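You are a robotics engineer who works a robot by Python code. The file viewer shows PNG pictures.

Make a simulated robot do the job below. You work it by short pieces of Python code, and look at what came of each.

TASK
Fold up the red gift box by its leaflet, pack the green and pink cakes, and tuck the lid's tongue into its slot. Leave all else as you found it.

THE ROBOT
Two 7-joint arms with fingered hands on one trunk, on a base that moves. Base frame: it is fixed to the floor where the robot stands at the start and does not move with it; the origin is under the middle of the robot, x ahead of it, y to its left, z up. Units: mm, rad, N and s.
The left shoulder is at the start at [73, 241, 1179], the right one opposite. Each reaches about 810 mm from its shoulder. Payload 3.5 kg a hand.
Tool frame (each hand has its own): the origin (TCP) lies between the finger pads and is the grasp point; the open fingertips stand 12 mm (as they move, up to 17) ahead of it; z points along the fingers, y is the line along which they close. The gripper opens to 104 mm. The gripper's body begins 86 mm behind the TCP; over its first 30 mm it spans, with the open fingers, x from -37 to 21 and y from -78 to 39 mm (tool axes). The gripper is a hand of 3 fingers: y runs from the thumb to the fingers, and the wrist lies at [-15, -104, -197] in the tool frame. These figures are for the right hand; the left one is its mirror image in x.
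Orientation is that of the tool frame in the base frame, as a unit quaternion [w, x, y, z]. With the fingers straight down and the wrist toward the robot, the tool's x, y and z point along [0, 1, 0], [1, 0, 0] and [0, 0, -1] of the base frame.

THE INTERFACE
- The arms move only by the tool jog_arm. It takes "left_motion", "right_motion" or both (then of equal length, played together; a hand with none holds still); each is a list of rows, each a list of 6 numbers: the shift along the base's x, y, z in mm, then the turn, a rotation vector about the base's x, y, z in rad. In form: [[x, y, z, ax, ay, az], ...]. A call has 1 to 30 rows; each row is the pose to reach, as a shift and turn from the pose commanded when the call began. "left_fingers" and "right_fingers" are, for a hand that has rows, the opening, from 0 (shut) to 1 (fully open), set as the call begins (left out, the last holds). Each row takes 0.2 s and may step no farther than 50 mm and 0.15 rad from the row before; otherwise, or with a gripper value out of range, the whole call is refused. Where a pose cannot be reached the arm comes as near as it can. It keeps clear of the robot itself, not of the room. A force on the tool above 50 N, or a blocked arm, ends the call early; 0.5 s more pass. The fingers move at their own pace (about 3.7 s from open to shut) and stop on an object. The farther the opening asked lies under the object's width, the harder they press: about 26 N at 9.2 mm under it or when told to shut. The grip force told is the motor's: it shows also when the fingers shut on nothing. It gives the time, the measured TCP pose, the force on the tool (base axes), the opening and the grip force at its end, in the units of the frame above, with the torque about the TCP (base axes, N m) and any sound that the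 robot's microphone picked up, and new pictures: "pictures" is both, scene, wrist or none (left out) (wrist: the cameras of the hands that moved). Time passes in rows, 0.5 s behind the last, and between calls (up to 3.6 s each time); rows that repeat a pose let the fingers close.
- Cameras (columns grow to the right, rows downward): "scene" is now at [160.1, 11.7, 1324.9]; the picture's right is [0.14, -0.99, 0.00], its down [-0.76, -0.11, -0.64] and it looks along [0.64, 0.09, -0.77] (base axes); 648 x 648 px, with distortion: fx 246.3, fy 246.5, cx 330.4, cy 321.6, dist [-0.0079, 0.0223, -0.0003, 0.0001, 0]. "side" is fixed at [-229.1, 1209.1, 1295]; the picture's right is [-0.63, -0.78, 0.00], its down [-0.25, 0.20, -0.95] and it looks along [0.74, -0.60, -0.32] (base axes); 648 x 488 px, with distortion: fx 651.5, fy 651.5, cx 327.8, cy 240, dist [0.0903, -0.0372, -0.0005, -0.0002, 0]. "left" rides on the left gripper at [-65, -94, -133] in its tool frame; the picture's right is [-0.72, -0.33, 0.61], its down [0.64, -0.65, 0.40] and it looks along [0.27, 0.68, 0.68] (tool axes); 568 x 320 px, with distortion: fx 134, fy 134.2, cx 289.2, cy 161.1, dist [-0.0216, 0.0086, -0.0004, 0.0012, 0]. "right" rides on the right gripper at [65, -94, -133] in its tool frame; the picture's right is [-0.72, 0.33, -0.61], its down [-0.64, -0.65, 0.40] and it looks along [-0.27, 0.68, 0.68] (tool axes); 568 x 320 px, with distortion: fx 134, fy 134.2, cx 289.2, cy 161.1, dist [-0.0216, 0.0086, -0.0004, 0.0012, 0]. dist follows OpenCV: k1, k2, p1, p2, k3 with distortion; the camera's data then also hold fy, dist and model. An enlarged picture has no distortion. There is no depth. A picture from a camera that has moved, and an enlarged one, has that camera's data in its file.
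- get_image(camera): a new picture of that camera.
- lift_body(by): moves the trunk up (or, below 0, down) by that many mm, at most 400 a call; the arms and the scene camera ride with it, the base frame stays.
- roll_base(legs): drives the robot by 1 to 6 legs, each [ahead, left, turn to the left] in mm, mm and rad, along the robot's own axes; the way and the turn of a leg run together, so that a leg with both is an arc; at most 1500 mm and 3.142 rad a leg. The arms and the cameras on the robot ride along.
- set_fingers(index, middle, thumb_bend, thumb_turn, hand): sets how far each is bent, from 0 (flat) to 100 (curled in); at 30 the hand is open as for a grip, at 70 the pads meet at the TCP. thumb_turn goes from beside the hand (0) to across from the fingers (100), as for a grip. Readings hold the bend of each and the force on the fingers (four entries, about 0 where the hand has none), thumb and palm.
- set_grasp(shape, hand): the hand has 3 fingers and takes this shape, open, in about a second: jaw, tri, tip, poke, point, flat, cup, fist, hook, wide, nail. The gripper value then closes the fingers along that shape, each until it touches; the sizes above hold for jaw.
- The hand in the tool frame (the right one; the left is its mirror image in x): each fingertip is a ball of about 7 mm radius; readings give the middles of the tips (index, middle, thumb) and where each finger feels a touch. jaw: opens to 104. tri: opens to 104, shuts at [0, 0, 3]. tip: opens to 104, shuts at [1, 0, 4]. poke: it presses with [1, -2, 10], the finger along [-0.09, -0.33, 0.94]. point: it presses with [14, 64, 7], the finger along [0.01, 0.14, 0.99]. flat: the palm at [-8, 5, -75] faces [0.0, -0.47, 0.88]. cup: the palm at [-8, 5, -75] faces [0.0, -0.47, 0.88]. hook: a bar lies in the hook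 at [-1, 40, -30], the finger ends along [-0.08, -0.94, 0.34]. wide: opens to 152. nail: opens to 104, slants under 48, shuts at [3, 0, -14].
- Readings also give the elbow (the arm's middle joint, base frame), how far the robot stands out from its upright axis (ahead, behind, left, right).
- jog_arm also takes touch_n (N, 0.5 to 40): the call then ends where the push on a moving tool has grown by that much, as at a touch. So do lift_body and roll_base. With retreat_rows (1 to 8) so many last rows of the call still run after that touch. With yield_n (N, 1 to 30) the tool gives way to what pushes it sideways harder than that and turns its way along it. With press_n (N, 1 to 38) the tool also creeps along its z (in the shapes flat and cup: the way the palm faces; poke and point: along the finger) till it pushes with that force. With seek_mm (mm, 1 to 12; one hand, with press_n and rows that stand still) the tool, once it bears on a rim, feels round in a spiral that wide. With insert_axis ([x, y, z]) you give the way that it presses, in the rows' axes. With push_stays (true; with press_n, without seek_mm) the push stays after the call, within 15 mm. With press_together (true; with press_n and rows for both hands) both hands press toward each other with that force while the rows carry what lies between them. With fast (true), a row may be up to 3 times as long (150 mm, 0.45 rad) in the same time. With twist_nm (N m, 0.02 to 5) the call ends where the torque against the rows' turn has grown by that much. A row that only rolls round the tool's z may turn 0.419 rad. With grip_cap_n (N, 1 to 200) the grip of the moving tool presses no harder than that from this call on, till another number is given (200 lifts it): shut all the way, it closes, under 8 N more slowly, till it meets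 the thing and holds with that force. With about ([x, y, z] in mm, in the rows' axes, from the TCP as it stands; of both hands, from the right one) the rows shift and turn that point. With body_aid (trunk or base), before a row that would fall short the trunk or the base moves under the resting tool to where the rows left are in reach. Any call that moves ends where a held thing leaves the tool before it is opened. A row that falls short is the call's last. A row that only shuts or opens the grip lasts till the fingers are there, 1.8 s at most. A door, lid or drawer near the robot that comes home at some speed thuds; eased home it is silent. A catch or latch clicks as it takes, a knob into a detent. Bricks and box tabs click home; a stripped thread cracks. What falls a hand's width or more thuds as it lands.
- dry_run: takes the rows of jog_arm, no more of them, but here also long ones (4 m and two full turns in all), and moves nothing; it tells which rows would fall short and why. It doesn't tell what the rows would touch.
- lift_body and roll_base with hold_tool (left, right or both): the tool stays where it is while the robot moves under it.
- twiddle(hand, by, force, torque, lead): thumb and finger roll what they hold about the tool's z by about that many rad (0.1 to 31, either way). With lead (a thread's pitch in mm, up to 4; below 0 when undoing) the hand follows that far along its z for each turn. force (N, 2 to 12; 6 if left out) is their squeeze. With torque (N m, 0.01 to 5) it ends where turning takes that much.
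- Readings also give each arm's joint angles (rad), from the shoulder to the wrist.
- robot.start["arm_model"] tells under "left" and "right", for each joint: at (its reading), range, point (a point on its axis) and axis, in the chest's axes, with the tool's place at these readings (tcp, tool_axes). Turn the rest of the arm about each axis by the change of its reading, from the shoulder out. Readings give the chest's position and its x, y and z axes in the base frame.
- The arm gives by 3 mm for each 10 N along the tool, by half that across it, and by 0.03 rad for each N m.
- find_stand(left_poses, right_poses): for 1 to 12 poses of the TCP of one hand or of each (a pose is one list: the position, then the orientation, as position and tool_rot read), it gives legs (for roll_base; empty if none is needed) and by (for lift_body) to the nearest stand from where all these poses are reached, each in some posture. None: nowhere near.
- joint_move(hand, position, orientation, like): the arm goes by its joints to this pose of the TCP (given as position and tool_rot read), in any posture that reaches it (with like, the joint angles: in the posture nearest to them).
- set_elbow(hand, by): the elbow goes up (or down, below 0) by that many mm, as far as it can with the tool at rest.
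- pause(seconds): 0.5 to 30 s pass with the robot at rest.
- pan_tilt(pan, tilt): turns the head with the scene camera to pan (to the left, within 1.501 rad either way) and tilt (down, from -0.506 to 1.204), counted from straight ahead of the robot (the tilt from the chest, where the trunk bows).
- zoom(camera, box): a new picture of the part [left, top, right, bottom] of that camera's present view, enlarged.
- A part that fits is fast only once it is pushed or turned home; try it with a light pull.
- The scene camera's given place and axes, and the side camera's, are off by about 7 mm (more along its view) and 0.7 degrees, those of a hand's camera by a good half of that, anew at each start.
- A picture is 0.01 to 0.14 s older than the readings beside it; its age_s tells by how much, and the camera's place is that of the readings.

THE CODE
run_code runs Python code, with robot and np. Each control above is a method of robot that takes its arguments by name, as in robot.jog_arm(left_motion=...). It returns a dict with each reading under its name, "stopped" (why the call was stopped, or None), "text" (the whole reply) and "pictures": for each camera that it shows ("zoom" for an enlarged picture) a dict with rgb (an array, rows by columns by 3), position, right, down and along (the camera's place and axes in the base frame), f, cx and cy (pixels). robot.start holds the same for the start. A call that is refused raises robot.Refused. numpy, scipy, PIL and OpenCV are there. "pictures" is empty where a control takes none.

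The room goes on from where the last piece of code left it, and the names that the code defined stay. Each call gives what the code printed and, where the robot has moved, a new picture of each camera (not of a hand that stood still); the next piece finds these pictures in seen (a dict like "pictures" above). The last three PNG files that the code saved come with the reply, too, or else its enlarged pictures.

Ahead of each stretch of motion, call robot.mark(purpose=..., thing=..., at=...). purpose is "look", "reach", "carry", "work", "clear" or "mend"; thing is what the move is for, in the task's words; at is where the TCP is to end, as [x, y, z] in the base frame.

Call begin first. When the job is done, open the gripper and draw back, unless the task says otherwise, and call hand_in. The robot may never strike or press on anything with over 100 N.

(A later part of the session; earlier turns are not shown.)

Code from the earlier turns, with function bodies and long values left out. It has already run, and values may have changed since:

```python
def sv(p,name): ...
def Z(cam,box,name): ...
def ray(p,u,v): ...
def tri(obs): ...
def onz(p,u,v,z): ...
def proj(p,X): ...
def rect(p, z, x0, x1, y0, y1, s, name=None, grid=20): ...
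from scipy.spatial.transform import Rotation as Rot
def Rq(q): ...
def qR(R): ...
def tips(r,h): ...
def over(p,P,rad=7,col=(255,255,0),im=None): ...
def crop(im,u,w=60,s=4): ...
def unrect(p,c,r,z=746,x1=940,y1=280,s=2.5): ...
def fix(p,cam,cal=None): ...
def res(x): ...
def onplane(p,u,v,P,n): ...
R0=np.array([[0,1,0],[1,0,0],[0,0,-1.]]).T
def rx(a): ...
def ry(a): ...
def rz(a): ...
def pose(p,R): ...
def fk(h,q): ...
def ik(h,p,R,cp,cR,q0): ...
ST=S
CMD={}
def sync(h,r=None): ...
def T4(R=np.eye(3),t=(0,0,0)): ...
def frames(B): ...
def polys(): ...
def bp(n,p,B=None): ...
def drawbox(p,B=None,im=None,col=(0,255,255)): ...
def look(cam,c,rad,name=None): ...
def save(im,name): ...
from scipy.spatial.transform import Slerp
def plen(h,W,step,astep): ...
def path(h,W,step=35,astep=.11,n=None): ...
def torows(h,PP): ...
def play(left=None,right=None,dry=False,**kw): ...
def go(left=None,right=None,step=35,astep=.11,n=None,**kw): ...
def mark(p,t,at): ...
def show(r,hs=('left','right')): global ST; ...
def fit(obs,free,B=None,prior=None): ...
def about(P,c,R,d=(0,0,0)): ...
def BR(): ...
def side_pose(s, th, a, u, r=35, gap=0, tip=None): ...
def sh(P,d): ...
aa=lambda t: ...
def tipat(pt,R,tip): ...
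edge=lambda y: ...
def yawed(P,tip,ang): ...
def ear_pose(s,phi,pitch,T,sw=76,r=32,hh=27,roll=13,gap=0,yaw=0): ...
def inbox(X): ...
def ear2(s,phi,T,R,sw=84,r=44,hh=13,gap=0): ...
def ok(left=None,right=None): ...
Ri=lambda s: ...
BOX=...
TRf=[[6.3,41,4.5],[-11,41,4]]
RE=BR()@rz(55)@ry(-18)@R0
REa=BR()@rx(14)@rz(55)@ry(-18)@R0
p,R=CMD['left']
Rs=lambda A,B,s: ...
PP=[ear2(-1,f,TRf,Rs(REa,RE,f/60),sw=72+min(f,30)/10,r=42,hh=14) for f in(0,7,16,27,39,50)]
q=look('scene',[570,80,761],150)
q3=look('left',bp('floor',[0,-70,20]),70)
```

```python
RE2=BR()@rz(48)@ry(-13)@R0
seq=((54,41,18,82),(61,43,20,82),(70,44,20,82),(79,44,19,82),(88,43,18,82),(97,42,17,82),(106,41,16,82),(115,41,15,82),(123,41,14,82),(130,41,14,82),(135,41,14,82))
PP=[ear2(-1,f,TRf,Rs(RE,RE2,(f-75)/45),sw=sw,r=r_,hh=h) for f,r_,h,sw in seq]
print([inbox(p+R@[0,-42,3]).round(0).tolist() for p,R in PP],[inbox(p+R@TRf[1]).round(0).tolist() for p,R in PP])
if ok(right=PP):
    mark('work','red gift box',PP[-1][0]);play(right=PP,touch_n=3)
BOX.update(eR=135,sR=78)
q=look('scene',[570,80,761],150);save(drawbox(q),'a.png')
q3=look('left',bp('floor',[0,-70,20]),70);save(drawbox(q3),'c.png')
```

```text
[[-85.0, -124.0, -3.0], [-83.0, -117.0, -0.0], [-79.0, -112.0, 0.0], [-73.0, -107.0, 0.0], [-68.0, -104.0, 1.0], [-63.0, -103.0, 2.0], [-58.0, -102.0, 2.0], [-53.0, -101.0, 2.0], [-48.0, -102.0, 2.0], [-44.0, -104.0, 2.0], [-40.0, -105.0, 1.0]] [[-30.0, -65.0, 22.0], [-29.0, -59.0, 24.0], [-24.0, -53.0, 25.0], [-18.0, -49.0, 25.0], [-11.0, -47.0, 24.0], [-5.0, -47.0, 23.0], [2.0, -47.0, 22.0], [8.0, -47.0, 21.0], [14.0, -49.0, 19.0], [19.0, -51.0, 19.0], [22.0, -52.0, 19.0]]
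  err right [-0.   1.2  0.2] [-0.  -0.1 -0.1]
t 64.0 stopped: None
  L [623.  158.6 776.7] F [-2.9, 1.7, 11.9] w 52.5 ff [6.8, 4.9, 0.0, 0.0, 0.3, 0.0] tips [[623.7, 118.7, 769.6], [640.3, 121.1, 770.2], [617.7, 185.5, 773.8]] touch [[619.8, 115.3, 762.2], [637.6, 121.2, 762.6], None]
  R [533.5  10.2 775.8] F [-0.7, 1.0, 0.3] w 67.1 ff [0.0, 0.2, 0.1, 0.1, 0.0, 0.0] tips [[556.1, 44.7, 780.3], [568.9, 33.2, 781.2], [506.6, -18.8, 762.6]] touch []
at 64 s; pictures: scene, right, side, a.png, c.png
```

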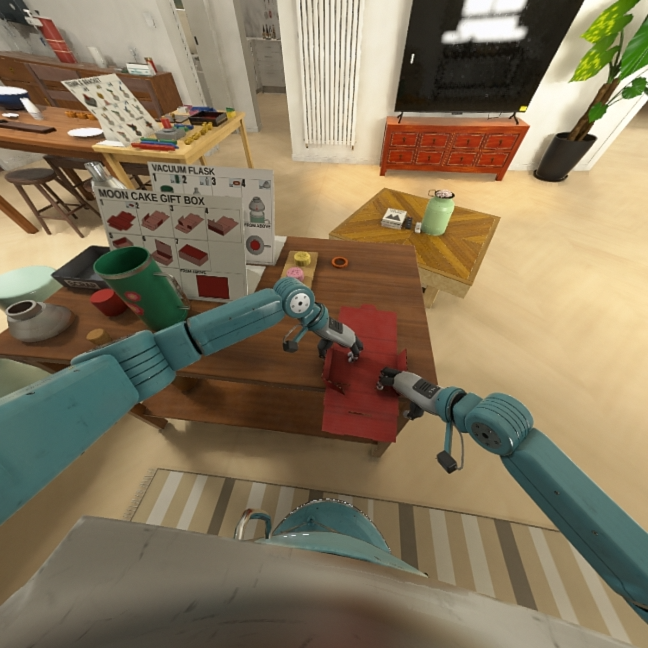

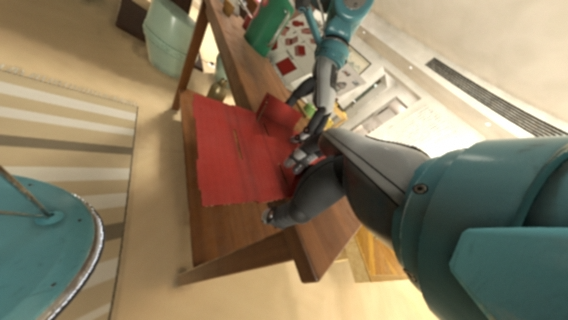

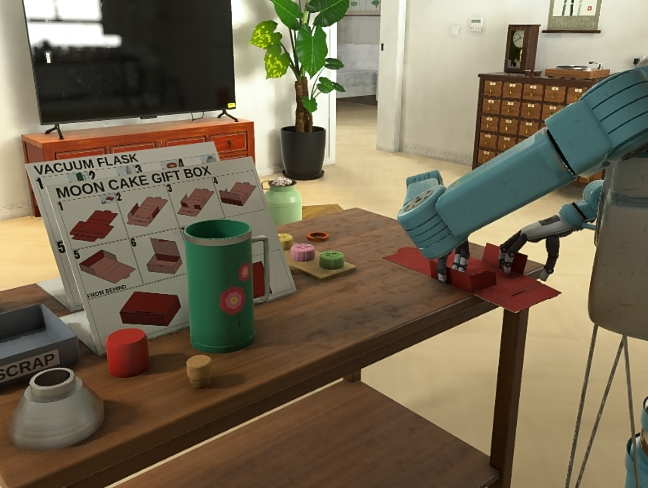

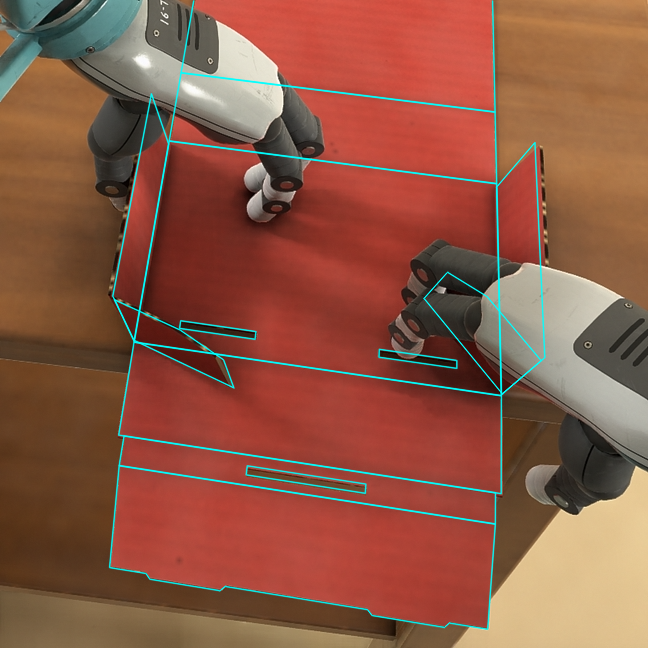

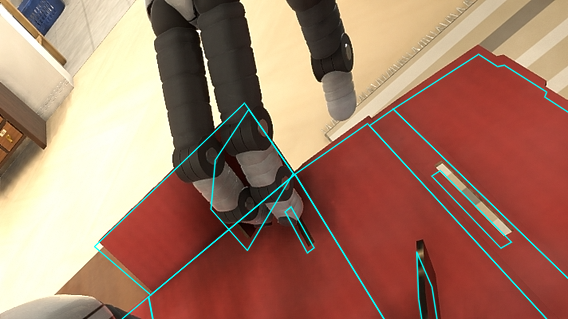

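```python
def hand_pts(h,yt=41):
    # spheres (tool frame) for a jaw whose tips stand at +-yt
    k=lambda a,b,c:np.array([np.interp(yt,[7,41,59],v) for v in zip(a,b,c)])
    ch={'index':[(k((6,7,4),(6.3,41,4.5),(6,59,3)),8.7),(k((4,17,-7),(4,45,-10),(4,57,-10)),9.5),(k((5,29,-28),(5,46,-34),(5,49,-33)),10),((8,22,-72),11)],
        'middle':[(k((-11,7,4),(-11,41,4),(-11,59,4)),8.7),(k((-14,19,-9),(-14,49,-12),(-14,63,-13)),9.5),(k((-18,34,-35),(-18,53,-41),(-18,58,-44)),10),((-16,25,-80),11)],
        'thumb':[(k((0,-8,3),(0,-42,3),(0,-59,2)),9.3),(k((0,-18,-15),(0,-40,-17),(0,-52,-18)),10.5),(k((0,-28,-48),(0,-38,-50),(0,-43,-51)),11),((0,-35,-87),15)],
        'palm':[((-4,12,-94),20),((-8,-55,-135),28),((-15,-104,-197),42)],'cam':[((66,-100,-140),20),((20,-85,-165),10)]}
    out={}
    for n,c in ch.items():
        A=[np.r_[np.array(a,float)*(1-t)+np.array(b,float)*t,ra*(1-t)+rb*t] for (a,ra),(b,rb) in zip(c[:-1],c[1:]) for t in np.linspace(0,1,7)]
        A=np.array(A);A[:,0]*=1 if h=='right' else -1;out[n]=A
    return out
def ext(n):
    pl=np.array([p for m,p in polys() if m==n][0],float);return pl.min(0),pl.max(0)
EXT={n:ext(n) for n in frames(BOX)}
def dist(h,P,B,panels,yt=41,parts=('index','middle','thumb','palm','cam'),HP=None):
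    F=frames(B);HP=HP or hand_pts(h,yt);o={}
    for pn in parts:
        A=HP[pn];X=A[:,:3]@P[1].T+P[0]
        for n in panels:
            if n=='table':
                d=np.hypot(np.maximum(0,edge(X[:,1])-X[:,0]),np.maximum(0,X[:,2]-760.4))
            else:
                l=(X-F[n][:3,3])@F[n][:3,:3];lo,hi=EXT[n]
                d=np.linalg.norm(l-np.clip(l,[lo[0],lo[1],-1.2],[hi[0],hi[1],.4]),axis=1)
            o[pn,n]=float((d-A[:,3]).min())
    return o
def near(h,P,B=None,yt=41,lim=5):
    return {a+'-'+b:round(v,1) for (a,b),v in dist(h,P,B or BOX,list(EXT)+['table'],yt).items() if v<lim}
def push_pose(h,B,n,ab,R,tip,yt=41,gap=0,parts=('index','middle'),panels=None,side=-1):
    F=frames(B)[n];HP=hand_pts(h,yt);mk=lambda d:((F@[ab[0],ab[1],side*d,1])[:3]-R@np.array(tip,float),R)
    d=60.
    for _ in range(60):
        m=min(dist(h,mk(d),B,panels or [n],yt,parts,HP).values())-gap
        if m<.05 or d<0: break
        d-=m
    return mk(d)
RI=[6.3,41,4.5];RM=[-11,41,4];RC=[-2.3,41,4.2]
RU=BR()@rx(35)@rz(48)@ry(-13)@R0
BOX.update(eR=70,sR=74)
U0=push_pose('right',BOX,'f3',(-30,-78),RU,RI,gap=3);print(inbox(U0[0]+RU@RI))
PP=[ear2(-1,f,TRf,RE2,sw=82,r=41,hh=h) for f,h in((128,13),(115,12),(100,11),(84,10),(68,10),(54,11))]
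keep=CMD['right'];CMD['right']=PP[-1]
PP+=path('right',[tipat([-62,-85,14],Rs(RE2,RU,.3),RI),tipat([-80,-103,0],Rs(RE2,RU,.65),RI),sh(U0,[0,-20,2]),sh(U0,[0,-6,-1])],20)+[U0];CMD['right']=keep
for P in PP[5:]: print(near('right',P))
if ok(right=PP):
    mark('reach','red gift box',U0[0]);play(right=PP)
q=look('scene',[560,80,761],150);save(drawbox(q),'a.png')
q3=look('left',bp('floor',[0,0,20]),90);save(drawbox(q3),'c.png')
q2=look('side',bp('floor',[0,0,20]),110);save(drawbox(q2),'b.png')
```

```text
[-83.7972085  -78.         -37.09442905]
{'middle-eR': 0.6}
{}
{}
{}
{}
{}
{}
{}
{'index-f3': 3.0}
  err right [-0.7 -0.5  0. ] [ 0.1 -0.  -0. ]
t 67.8 stopped: None
  L [622.9 158.1 776.9] F [-1.6, 1.5, 11.9] w 52.5 ff [5.3, 6.4, 0.1, 0.0, 0.3, 0.0] tips [[623.5, 117.4, 770.1], [640.3, 120.6, 770.5], [617.6, 185.0, 774.0]] touch [[619.9, 114.8, 762.2], [637.9, 121.4, 763.2], None]
  R [439.6 -19.5 701.1] F [0.2, -0.6, 0.0] w 67.5 ff [0.0, 0.0, 0.0, 0.1, 0.0, 0.1] tips [[462.2, 6.1, 724.7], [474.9, -3.7, 718.8], [412.8, -35.7, 673.6]] touch []
at 68 s; pictures: scene, right, side, a.png, c.png, b.png
```

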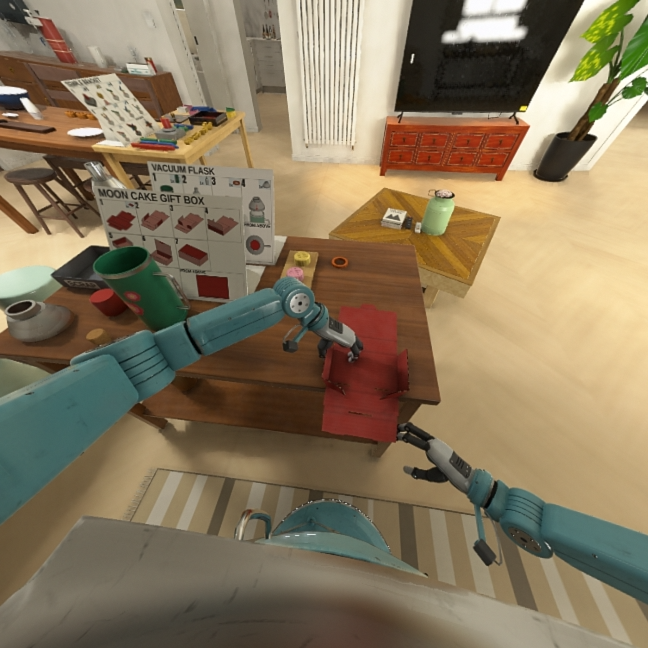

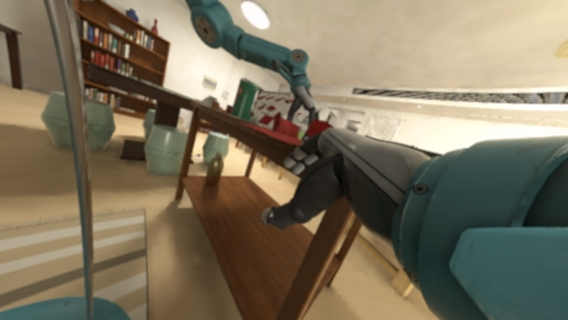

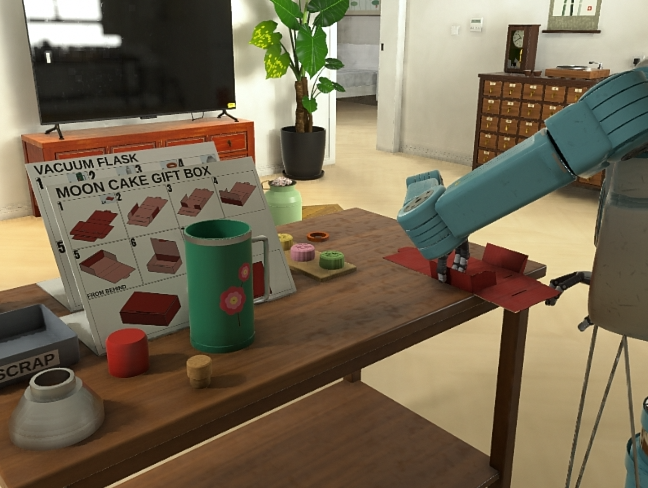

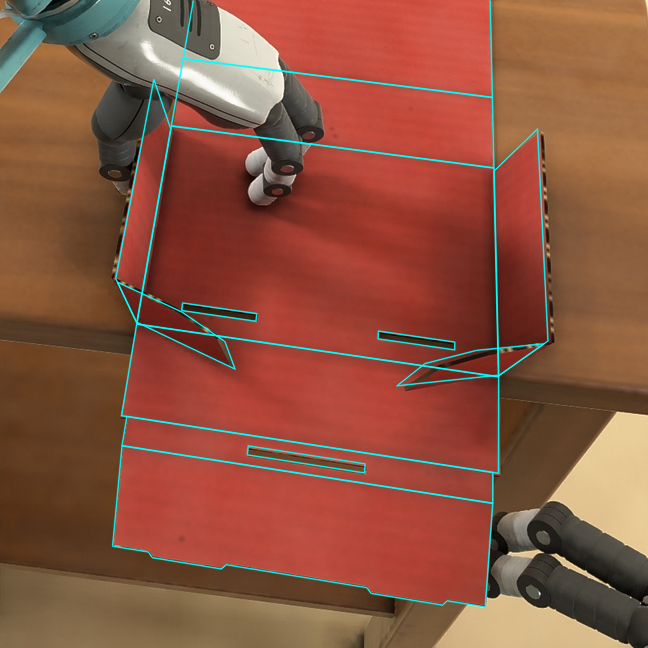

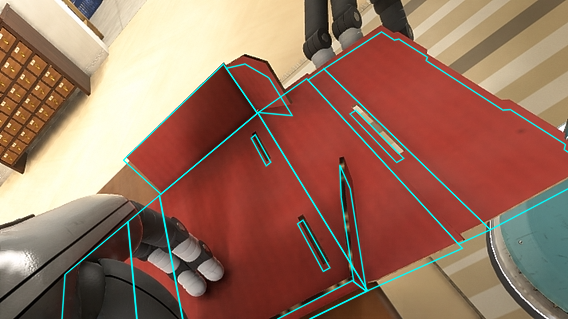

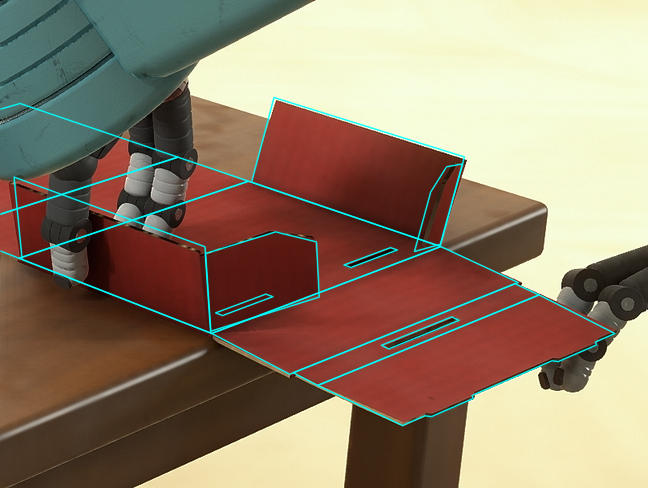

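```python
RV=BR()@ry(-12)@rx(18)@rz(55)@ry(-13)@R0
seq=((-6,30,-78,0),(0,29,-78,0),(8,28,-77,0),(17,26,-76,.1),(27,24,-75,.25),(37,23,-73,.4),(47,22,-70,.55),(56,22,-66,.7),(64,23,-62,.85),(70,24,-59,1))
PP=[push_pose('right',dict(BOX,f1=f),'f3',(-r3,v),Rs(RU,RV,s),RI) for f,r3,v,s in seq]
print([inbox(p+R@RI).round(0).tolist() for p,R in PP])
if ok(right=PP):
    mark('work','red gift box',PP[-1][0]);play(right=PP)
BOX['f1']=70
def views(B=None,c=(10,0,40),rad=120):
    global q,q2,q3
    q=look('scene',bp('floor',c),rad+15);save(drawbox(q,B),'a.png')
    q2=look('side',bp('floor',c),rad-25);save(drawbox(q2,B),'b.png')
    q3=look('left',bp('floor',c),rad-30);save(drawbox(q3,B),'c.png')
views()
```

```text
[[-84.0, -78.0, -32.0], [-86.0, -78.0, -23.0], [-88.0, -77.0, -13.0], [-87.0, -76.0, -1.0], [-85.0, -75.0, 12.0], [-82.0, -73.0, 25.0], [-79.0, -70.0, 35.0], [-76.0, -66.0, 44.0], [-69.0, -62.0, 55.0], [-59.0, -59.0, 65.0]]
  err right [-0.2  0.2 -1. ] [0.2 0.2 0. ]
t 70.3 stopped: None
  L [623.  158.2 776.8] F [-1.4, 1.3, 10.5] w 51.5 ff [4.9, 6.7, 0.1, 0.0, 0.2, 0.0] tips [[624.4, 118.6, 770.2], [640.4, 120.7, 770.4], [617.8, 183.5, 775.9]] touch [[620.7, 115.0, 761.6], [639.0, 120.9, 762.3], None]
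  R [472.6  -8.1 806.3] F [-0.4, -0.3, 0.0] w 68.2 ff [0.0, 0.7, 0.0, 0.1, 0.0, 0.1] tips [[486.9, 23.4, 826.1], [501.5, 16.8, 826.5], [454.6, -34.5, 779.5]] touch [None, [509.3, 16.5, 850.4], None]
at 70 s; pictures: scene, right, side, a.png, b.png, c.png
```

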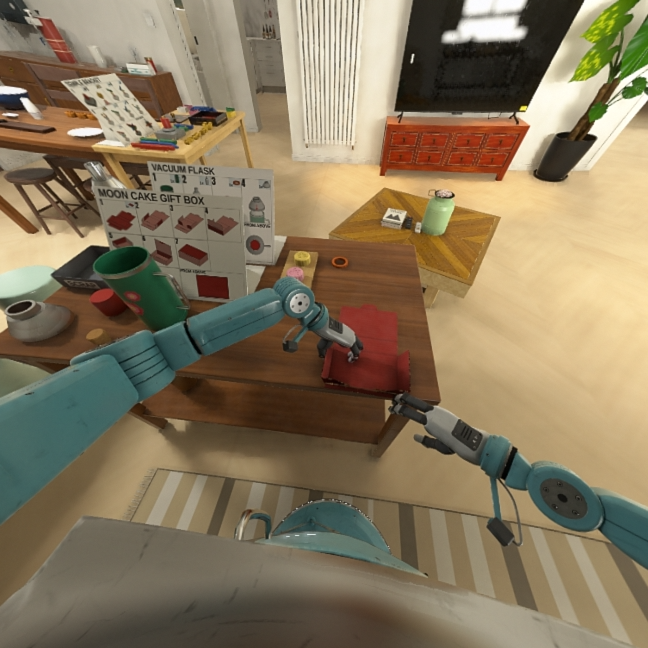

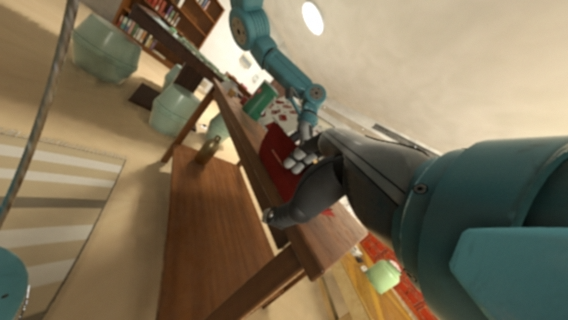

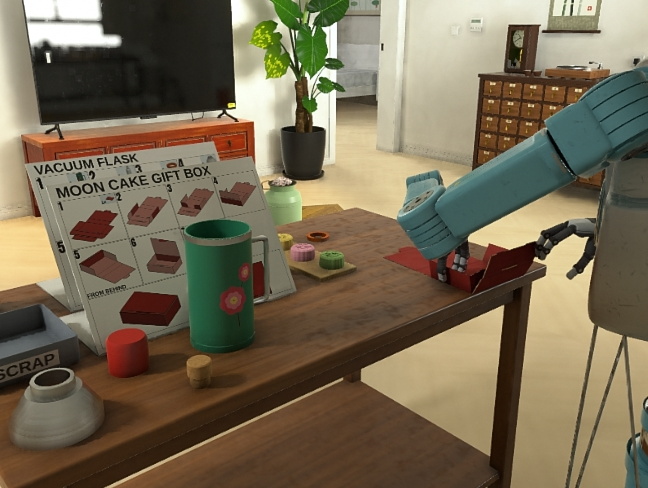

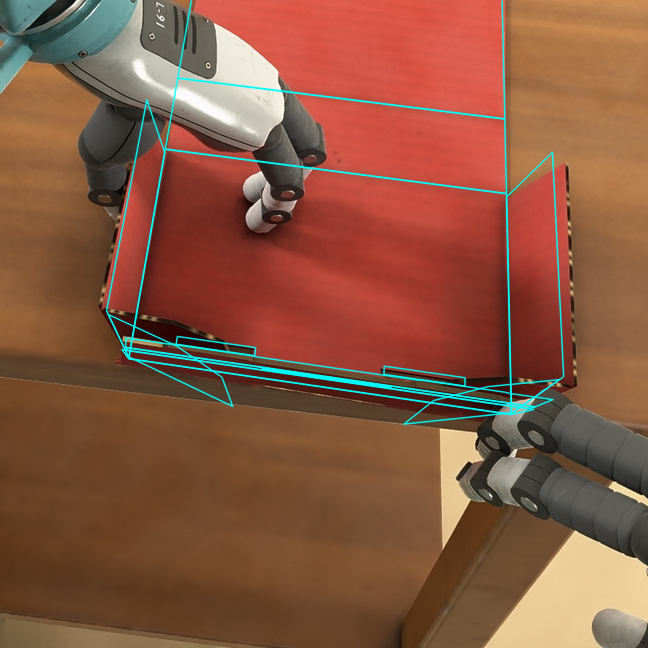

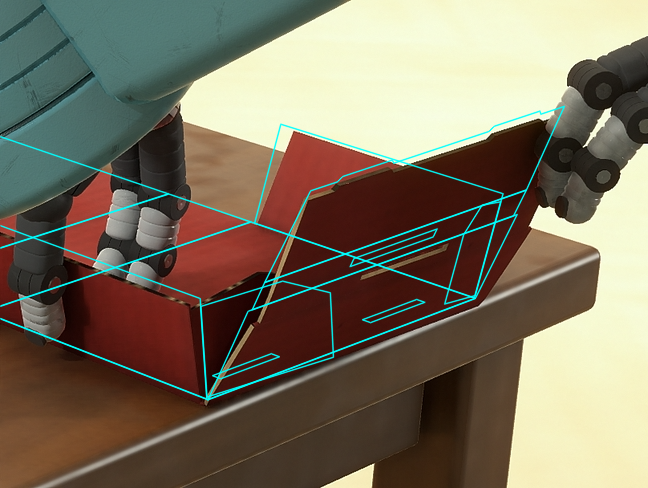

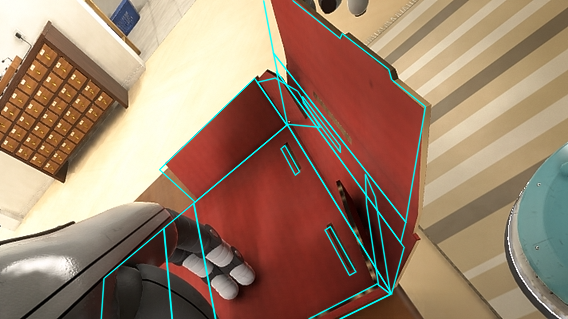

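```python
BOX['z']=761.2
BOX=fit([(q2,'f1',(-44,86),(252,325)),(q2,'f3',(-42.8,81),(305,196)),(q2,'f1',(-44,-86),(531,227)),(q2,'f2',(-6.8,26.7),(361,277)),(q2,'f2',(-6.8,-26.7),(446,246)),(q2,'sR',(114,-45),(290,131)),(q2,'f3',(-44.8,-63),(536,119)),(q2,'sL',(.5,45),(192,305)),(q2,'floor',(0,86),(206,402)),
 (q,'sR',(114,-45),(567,164)),(q,'sR',(.5,-45),(575,386)),(q,'sL',(.5,45),(101,307)),(q,'floor',(116,-86.5),(507,194)),(q,'floor',(14.3,-29.5),(384,367))],['x','y','yaw','f1','f2','f3','sL','sR'],dict(BOX,f1=60,f2=10,f3=8))
BOX.update(eL=80,eR=75)
q2=look('side',bp('floor',[20,70,35]),62);save(np.vstack([q2['rgb'],drawbox(q2)]),'b.png')
q3=look('left',bp('floor',[0,10,30]),65);save(np.vstack([q3['rgb'],drawbox(q3)]),'c.png')
q4=look('right',bp('floor',[0,-40,40]),75);save(np.vstack([q4['rgb'],drawbox(q4)]),'a.png')
print(near('left',(np.array(ST['left_position']),Rq(ST['left_tool_rot'])),yt=26,lim=15),ST['left_bend'])
```

```text
{'x': 547.1, 'y': 85.4, 'yaw': -1.0, 'f1': 61.6, 'f2': 1.0, 'f3': 17.7, 'sL': 75.5, 'sR': 64.3} res [ 1.2 -0.6 -0.2 -0.  -1.2  0.3  0.3 -0.1  0.2  0.5  1.5 -1.   0.7 -0.9
 -0.1 -1.2 -0.8 -0.6 -0.2 -1.6  0.3 -0.3 -0.5  0.3 -0.2  1.1 -1.2  0. ]
{'index-floor': 0.1, 'index-table': 1.3, 'middle-floor': 0.4, 'middle-table': 1.6, 'thumb-floor': 10.9, 'thumb-sL': -6.5, 'thumb-table': 6.3} [45.0, 45.0, 55.0, 100.0]
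at 70 s; pictures: b.png, c.png, a.png
```

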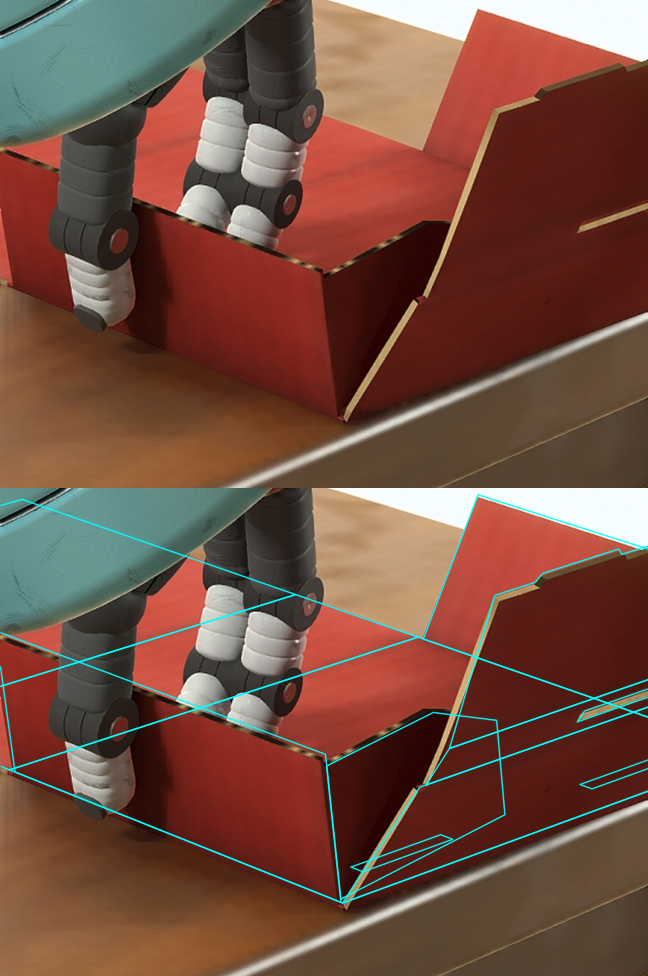

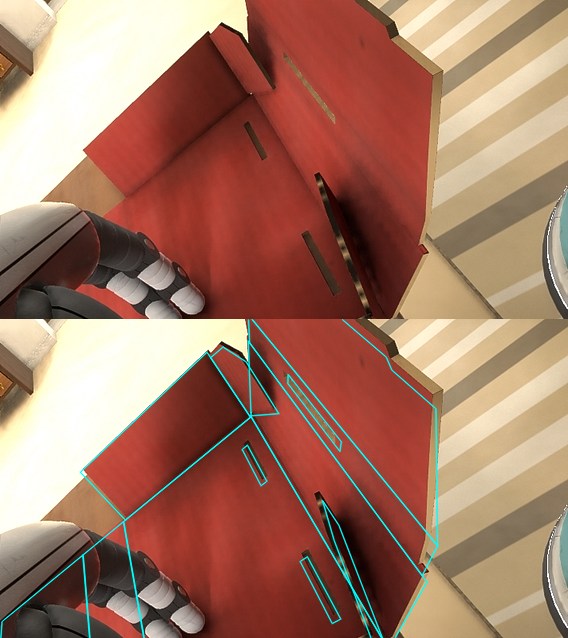

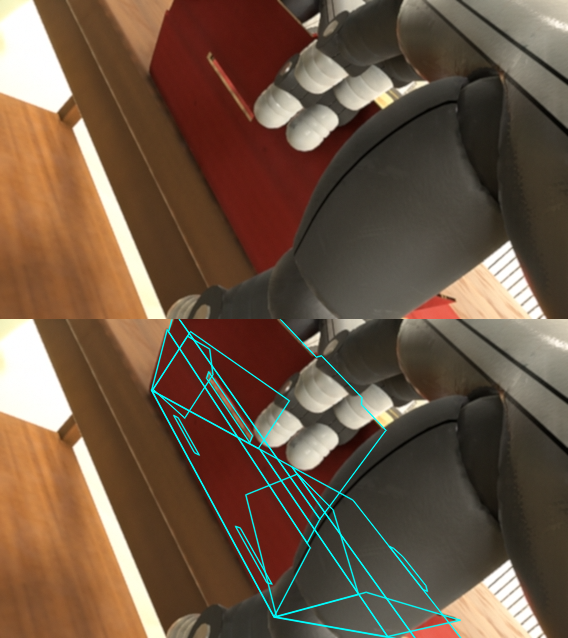

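```python
BOX.update(f1=60,f2=9,f3=9,y=84.8,yaw=-.6)
RW=BR()@ry(-14)@rz(85)@ry(-25)@R0
seq=((63,9,8,19,-66,.12),(68,9,8,23,-62,.28),(74,9,8,27,-56,.45),(80,10,8,30,-50,.62),(86,11,9,32,-44,.78),(90,13,10,33,-39,.9),(92,19,14,33,-35,1))
BB=[dict(BOX,f1=a,f2=b,f3=c,eL=max(80,a),eR=max(75,a)) for a,b,c,*_ in seq]
PP=[push_pose('right',B,'f3',(-s[3],s[4]),Rs(RV,RW,s[5]),RM) for B,s in zip(BB,seq)]
for P,B in zip(PP,BB): print(inbox(P[0]+P[1]@RM).round(0),inbox(P[0]+P[1]@[0,-42,3]).round(0),near('right',P,B))
if ok(right=PP):
    mark('work','red gift box',PP[-1][0])
    show(robot.set_fingers(thumb_bend=60,hand='left'));play(right=PP)
BOX=dict(BB[-1],sL=85);views()
```

```text
[-42. -66.  68.] [ -85. -122.   22.] {'middle-f3': 0.0}
[-34. -62.  76.] [ -71. -122.   31.] {'middle-f3': 0.0}
[-24. -56.  83.] [ -55. -120.   39.] {'middle-f3': 0.0}
[-13. -50.  88.] [ -37. -118.   46.] {'middle-f3': 0.0}
[ -2. -44.  91.] [ -20. -115.   50.] {'middle-f3': 0.0}
[  7. -39.  91.] [  -6. -112.   52.] {'middle-f3': 0.0}
[ 17. -35.  89.] [   8. -109.   52.] {'middle-f3': -0.0, 'thumb-sR': 2.3}
t 71.3 stopped: None left_mean force=[-1.71, 2.2, 12.05] right_mean force=[-0.64, 0.17, -0.33]
  L [623.5 159.4 775.8] F [-2.4, 3.6, 11.0] w 43.9 ff [3.6, 7.8, 0.0, 0.0, 3.5, 0.0] tips [[624.7, 118.8, 769.4], [641.5, 121.0, 769.8], [618.5, 177.4, 774.6]] touch [[621.1, 116.2, 761.6], [639.1, 122.0, 761.9], [618.4, 171.1, 773.8]]
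  R [472.7  -8.2 806.1] F [-0.3, -1.1, -0.6] w 67.5 ff [0.0, 0.6, 0.0, 0.0, 0.0, 0.1] tips [[487.0, 23.3, 826.0], [501.7, 15.4, 827.2], [454.7, -34.6, 779.3]] touch [None, [509.4, 14.9, 851.2], None]
  err right [0.2 0.3 0.2] [-0.3 -0.1  0.2]
t 73.2 stopped: None
  L [623.7 159.2 775.8] F [-2.1, 1.8, 11.2] w 44.3 ff [3.4, 8.0, 0.0, 0.0, 2.9, 0.0] tips [[625.0, 118.6, 769.3], [641.8, 120.9, 769.8], [618.7, 177.2, 774.6]] touch [[621.5, 114.2, 760.9], [638.6, 121.6, 761.3], [618.5, 169.6, 774.1]]
  R [553.1  12.3 833.7] F [-1.0, -1.3, 0.8] w 67.7 ff [0.1, 1.8, 0.0, 0.0, 0.0, 0.1] tips [[547.9, 49.7, 846.4], [563.8, 50.5, 851.0], [554.5, -23.6, 812.6]] touch [None, [570.2, 54.1, 845.2], None]
at 73 s; pictures: scene, right, left, side, a.png, b.png, c.png
```

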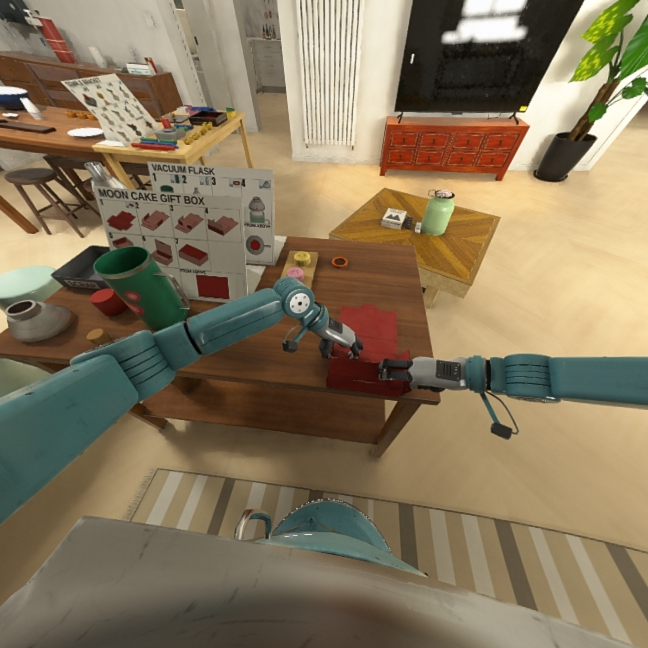

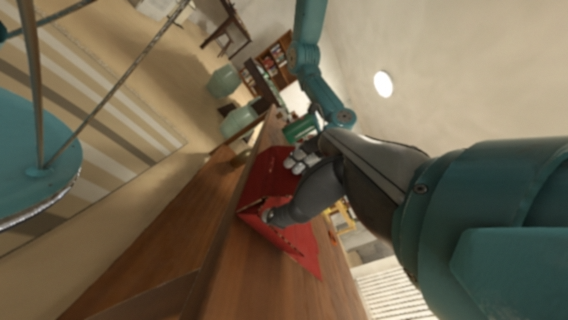

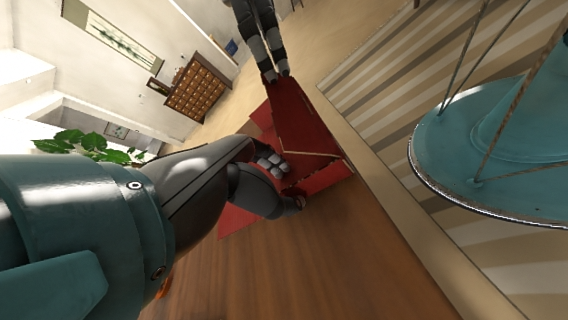

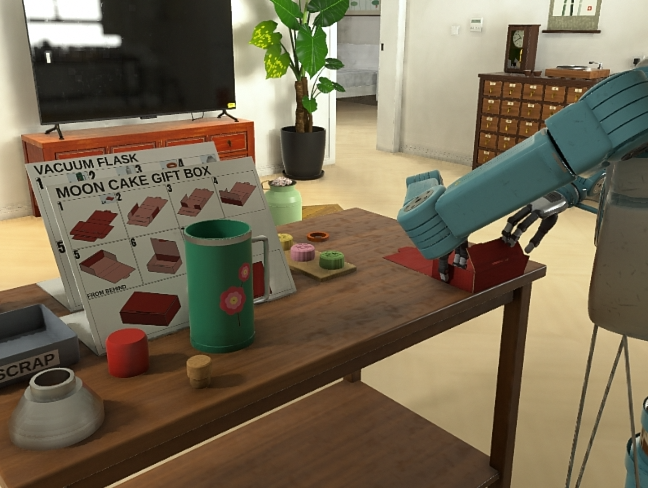

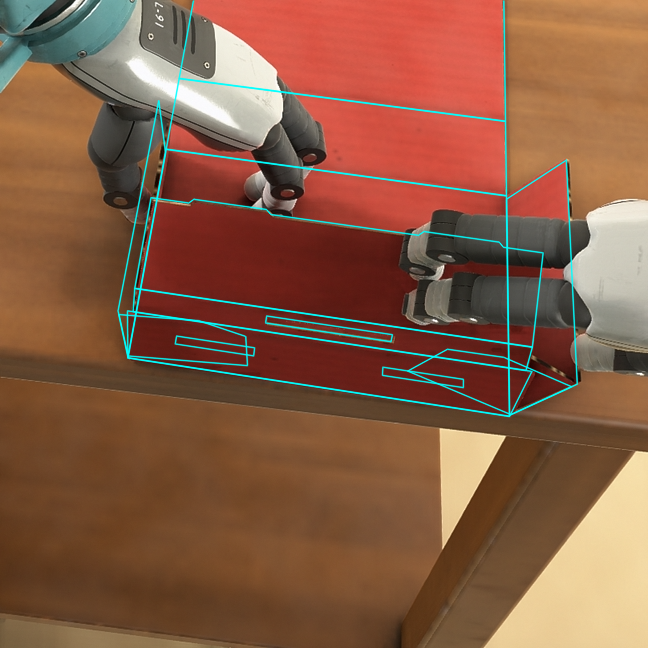

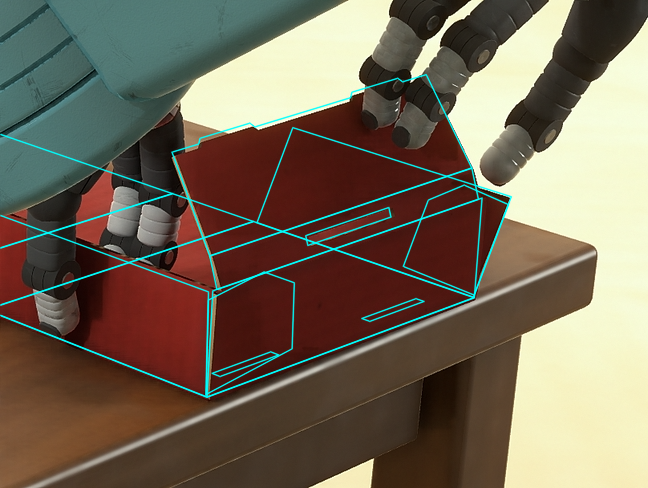

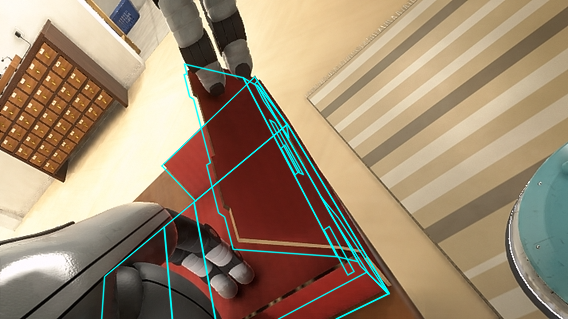

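```python
def Rw(lean,yaw,pitch): return BR()@ry(-lean)@rz(yaw)@ry(-pitch)@R0
def with_thumb(B,r3,R,tip,gap=0):
    v=-60.
    for _ in range(30):
        P=push_pose('right',B,'f3',(-r3,v),R,tip)
        m=dist('right',P,B,['sR'],parts=('thumb',))['thumb','sR']-gap
        if m<.1: break
        v+=m
    return P
def Bx(**k): return dict(BOX,**k)
BB=[Bx(f2=21,f3=15),Bx(f2=23,f3=16),Bx(f2=25,f3=17),Bx(f2=28,f3=19,sR=72),Bx(f2=31,f3=21,sR=81),Bx(f2=35,f3=23,sR=86),Bx(f2=42,f3=26,sR=86)]
PP=[push_pose('right',BB[0],'f3',(-33,-42),Rw(13,86,25),RM),push_pose('right',BB[1],'f3',(-33,-47),Rw(12,88,28),RM)]
PP+=[with_thumb(B,33,Rw(l,90,pt),RM,g) for B,(l,pt,g) in zip(BB[2:],((11,31,1),(10,31,0),(8,30,0),(6,28,0),(4,24,0)))]
for P,B in zip(PP,BB): print(inbox(P[0]+P[1]@RM).round(0),inbox(P[0]+P[1]@[0,-42,3]).round(0),near('right',P,B))
if ok(right=PP):
    mark('work','red gift box',PP[-1][0]);play(right=PP)
BOX=dict(BB[-1],sL=93);views()
```

```text
[ 19. -42.  88.] [  11. -117.   51.] {'middle-f3': -0.0}
[ 21. -47.  87.] [  16. -120.   47.] {'middle-f3': 0.0}
[ 23. -45.  86.] [  21. -117.   43.] {'middle-f3': -0.0, 'thumb-sR': 1.0}
[ 27. -39.  85.] [  23. -111.   41.] {'middle-f3': 0.0, 'thumb-sR': 0.0}
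[ 30. -31.  83.] [  24. -104.   41.] {'middle-f3': 0.0, 'thumb-sR': 0.0}
[ 33. -26.  80.] [  26. -100.   41.] {'middle-f3': -0.0, 'thumb-sR': 0.1}
[ 38. -24.  74.] [  30. -100.   41.] {'index-f3': 4.3, 'middle-f3': 0.0, 'thumb-sR': 0.1}
  err right [ 0.7 -1.   0.7] [ 0.2 -0.3  0. ]
t 75.2 stopped: None
  L [623.8 159.2 775.8] F [-1.8, 2.4, 12.1] w 44.3 ff [3.4, 8.2, 0.1, 0.0, 2.6, 0.0] tips [[625.2, 117.3, 769.6], [641.9, 120.9, 769.8], [619.7, 176.3, 774.4]] touch [[622.2, 114.0, 760.7], [638.8, 121.4, 761.3], [619.5, 170.1, 773.8]]
  R [575.5  20.7 822.3] F [-0.4, -1.3, 1.0] w 67.2 ff [0.0, 1.4, 0.0, 0.0, 0.1, 0.1] tips [[569.5, 58.0, 835.2], [585.0, 58.9, 837.9], [576.3, -15.6, 801.8]] touch [None, [589.0, 61.5, 829.6], None]
at 75 s; pictures: scene, right, side, a.png, b.png, c.png
```

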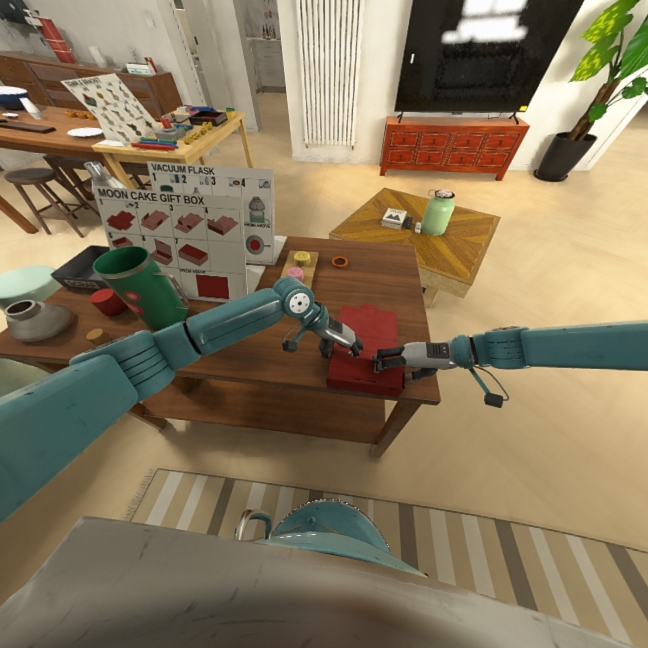

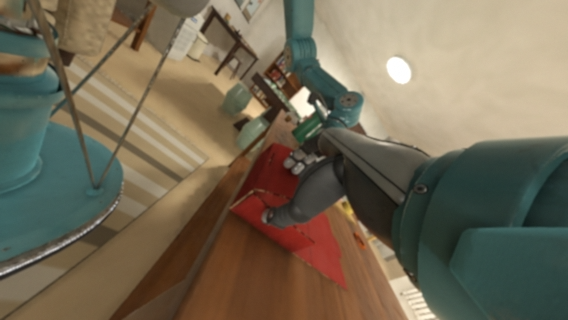

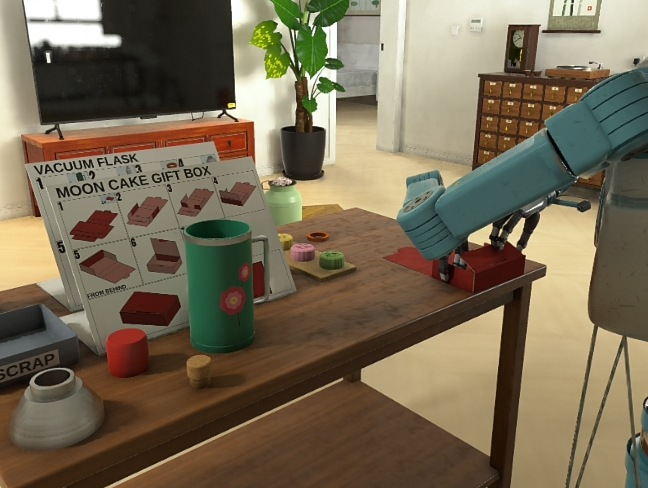

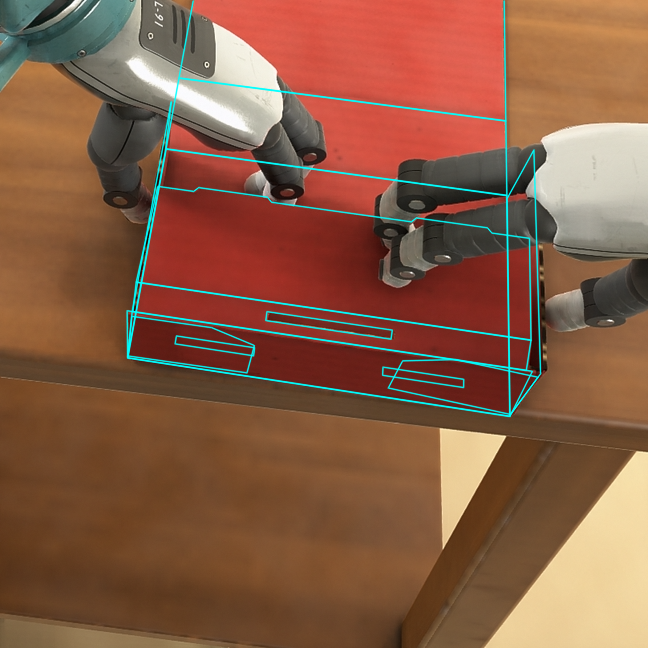

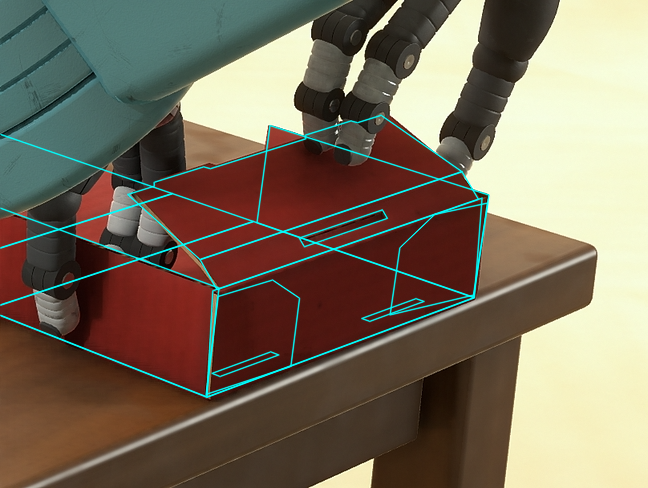

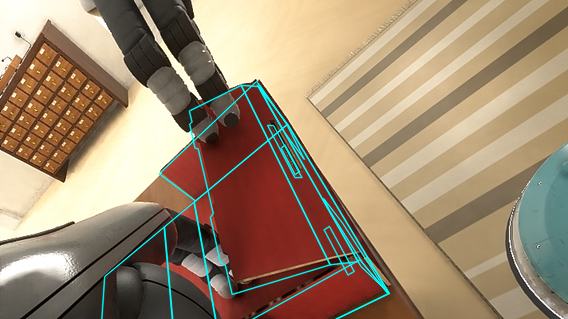

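```python
def both(cam,c,rad,name,B=None):
    p=look(cam,bp('floor',c),rad);save((np.hstack if cam in('scene','side') else np.vstack)([p['rgb'],drawbox(p,B)]),name);return p
q4=both('right',[20,-84,45],28,'a.png');q2=both('side',[20,80,45],40,'b.png');q3=both('left',[20,80,45],28,'c.png')
```

```text
at 75 s; pictures: a.png, b.png, c.png
```

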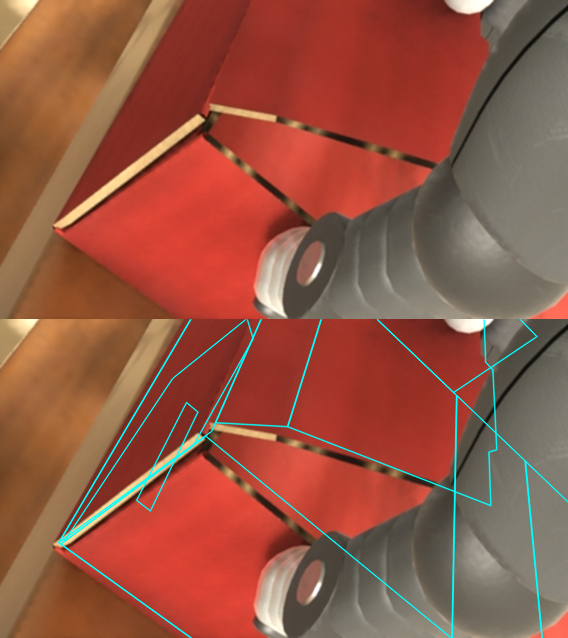

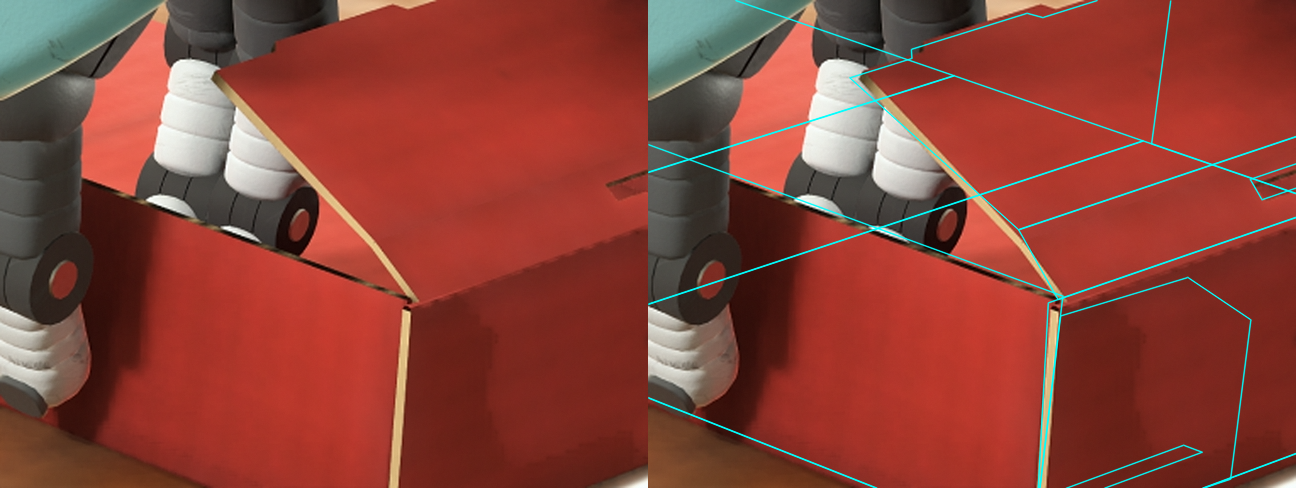

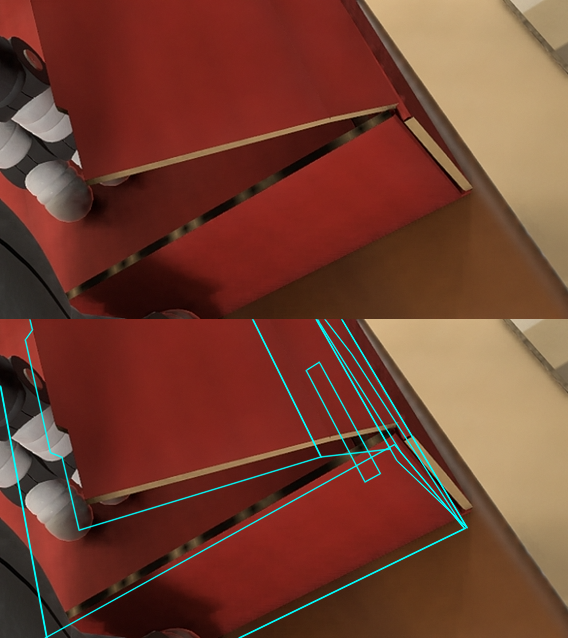

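```python
BOX.update(f2=50,f3=15)
seq=((57,2,20),(65,-1,16),(73,-4,12),(81,-8,8),(88,-12,4),(94,-16,1))
BB=[Bx(f2=a,f1=92 if a<80 else 90) for a,*_ in seq]
PP=[with_thumb(B,33,Rw(l,90,pt),RM,-.5) for B,(a,l,pt) in zip(BB,seq)]
for P,B in zip(PP,BB): print(inbox(P[0]+P[1]@RM).round(0),inbox(P[0]+P[1]@[0,-42,3]).round(0),near('right',P,B))
if ok(right=PP):
    mark('work','red gift box',PP[-1][0])
    show(robot.set_fingers(thumb_bend=58,hand='left'));play(right=PP,touch_n=6)
BOX=dict(BB[-1],sL=90);print(ST['right_joint angles'])
q4=both('right',[20,-84,40],30,'a.png');q2=both('side',[20,70,40],45,'b.png');q=both('scene',[30,0,30],110,'c.png')
```

```text
[ 42. -21.  69.] [  32. -100.   42.] {'index-f3': 3.7, 'middle-f3': -0.0, 'thumb-sR': -0.4}
[ 45. -19.  64.] [  34. -100.   42.] {'index-f3': 2.2, 'middle-f3': -0.0, 'thumb-sR': -0.4}
[ 47. -18.  57.] [  35. -100.   42.] {'index-f3': 0.7, 'middle-f3': -0.0, 'thumb-sR': -0.4}
[ 47. -17.  52.] [  35. -100.   44.] {'index-f3': 0.1, 'middle-f3': -0.0, 'thumb-sR': -0.4}
[ 48. -17.  47.] [  36. -100.   45.] {'index-f3': -0.0, 'middle-f3': 0.8, 'thumb-sR': -0.5}
[ 48. -17.  43.] [  37. -100.   46.] {'index-f3': -0.0, 'middle-f3': 1.4, 'thumb-sR': -0.5}
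t 76.5 stopped: None left_mean force=[-0.9, 1.35, 11.52] right_mean force=[-1.09, -0.43, 1.21]
  L [623.7 158.4 777.1] F [-1.3, 0.5, 11.1] w 51.7 ff [3.5, 8.0, 0.0, 0.0, 0.0, 0.0] tips [[624.5, 117.1, 771.2], [641.8, 120.1, 771.1], [619.7, 183.6, 776.6]] touch [[621.8, 114.5, 762.7], [638.7, 121.1, 762.4], None]
  R [575.1  20.8 822.1] F [-1.2, -0.1, 1.0] w 67.9 ff [0.0, 1.5, 0.1, 0.0, 0.0, 0.0] tips [[569.1, 58.1, 835.0], [585.8, 59.6, 836.4], [575.9, -15.5, 801.6]] touch [None, [590.7, 62.6, 828.8], None]
  err right [ 0.4  0.6 -1. ] [-0.1 -0.2 -0.4]
t 78.3 stopped: None
  L [623.7 158.2 777.1] F [-0.6, 1.7, 11.9] w 51.5 ff [3.4, 8.4, 0.1, 0.0, 0.0, 0.1] tips [[624.5, 116.9, 771.2], [641.8, 119.9, 771.1], [619.7, 183.4, 776.6]] touch [[621.3, 114.3, 762.4], [639.2, 121.6, 762.4], None]
  R [585.4  27.3 809.4] F [0.2, -0.3, 2.0] w 67.5 ff [0.0, 1.7, 0.0, 0.1, 0.0, 0.1] tips [[580.2, 66.8, 808.5], [596.3, 68.2, 803.5], [583.0, -14.1, 805.1]] touch [None, [592.5, 69.0, 796.5], None]
[1.861, 0.278, -2.564, 1.354, 0.051, 0.703, 1.559]
at 78 s; pictures: scene, right, left, side, a.png, b.png, c.png
```

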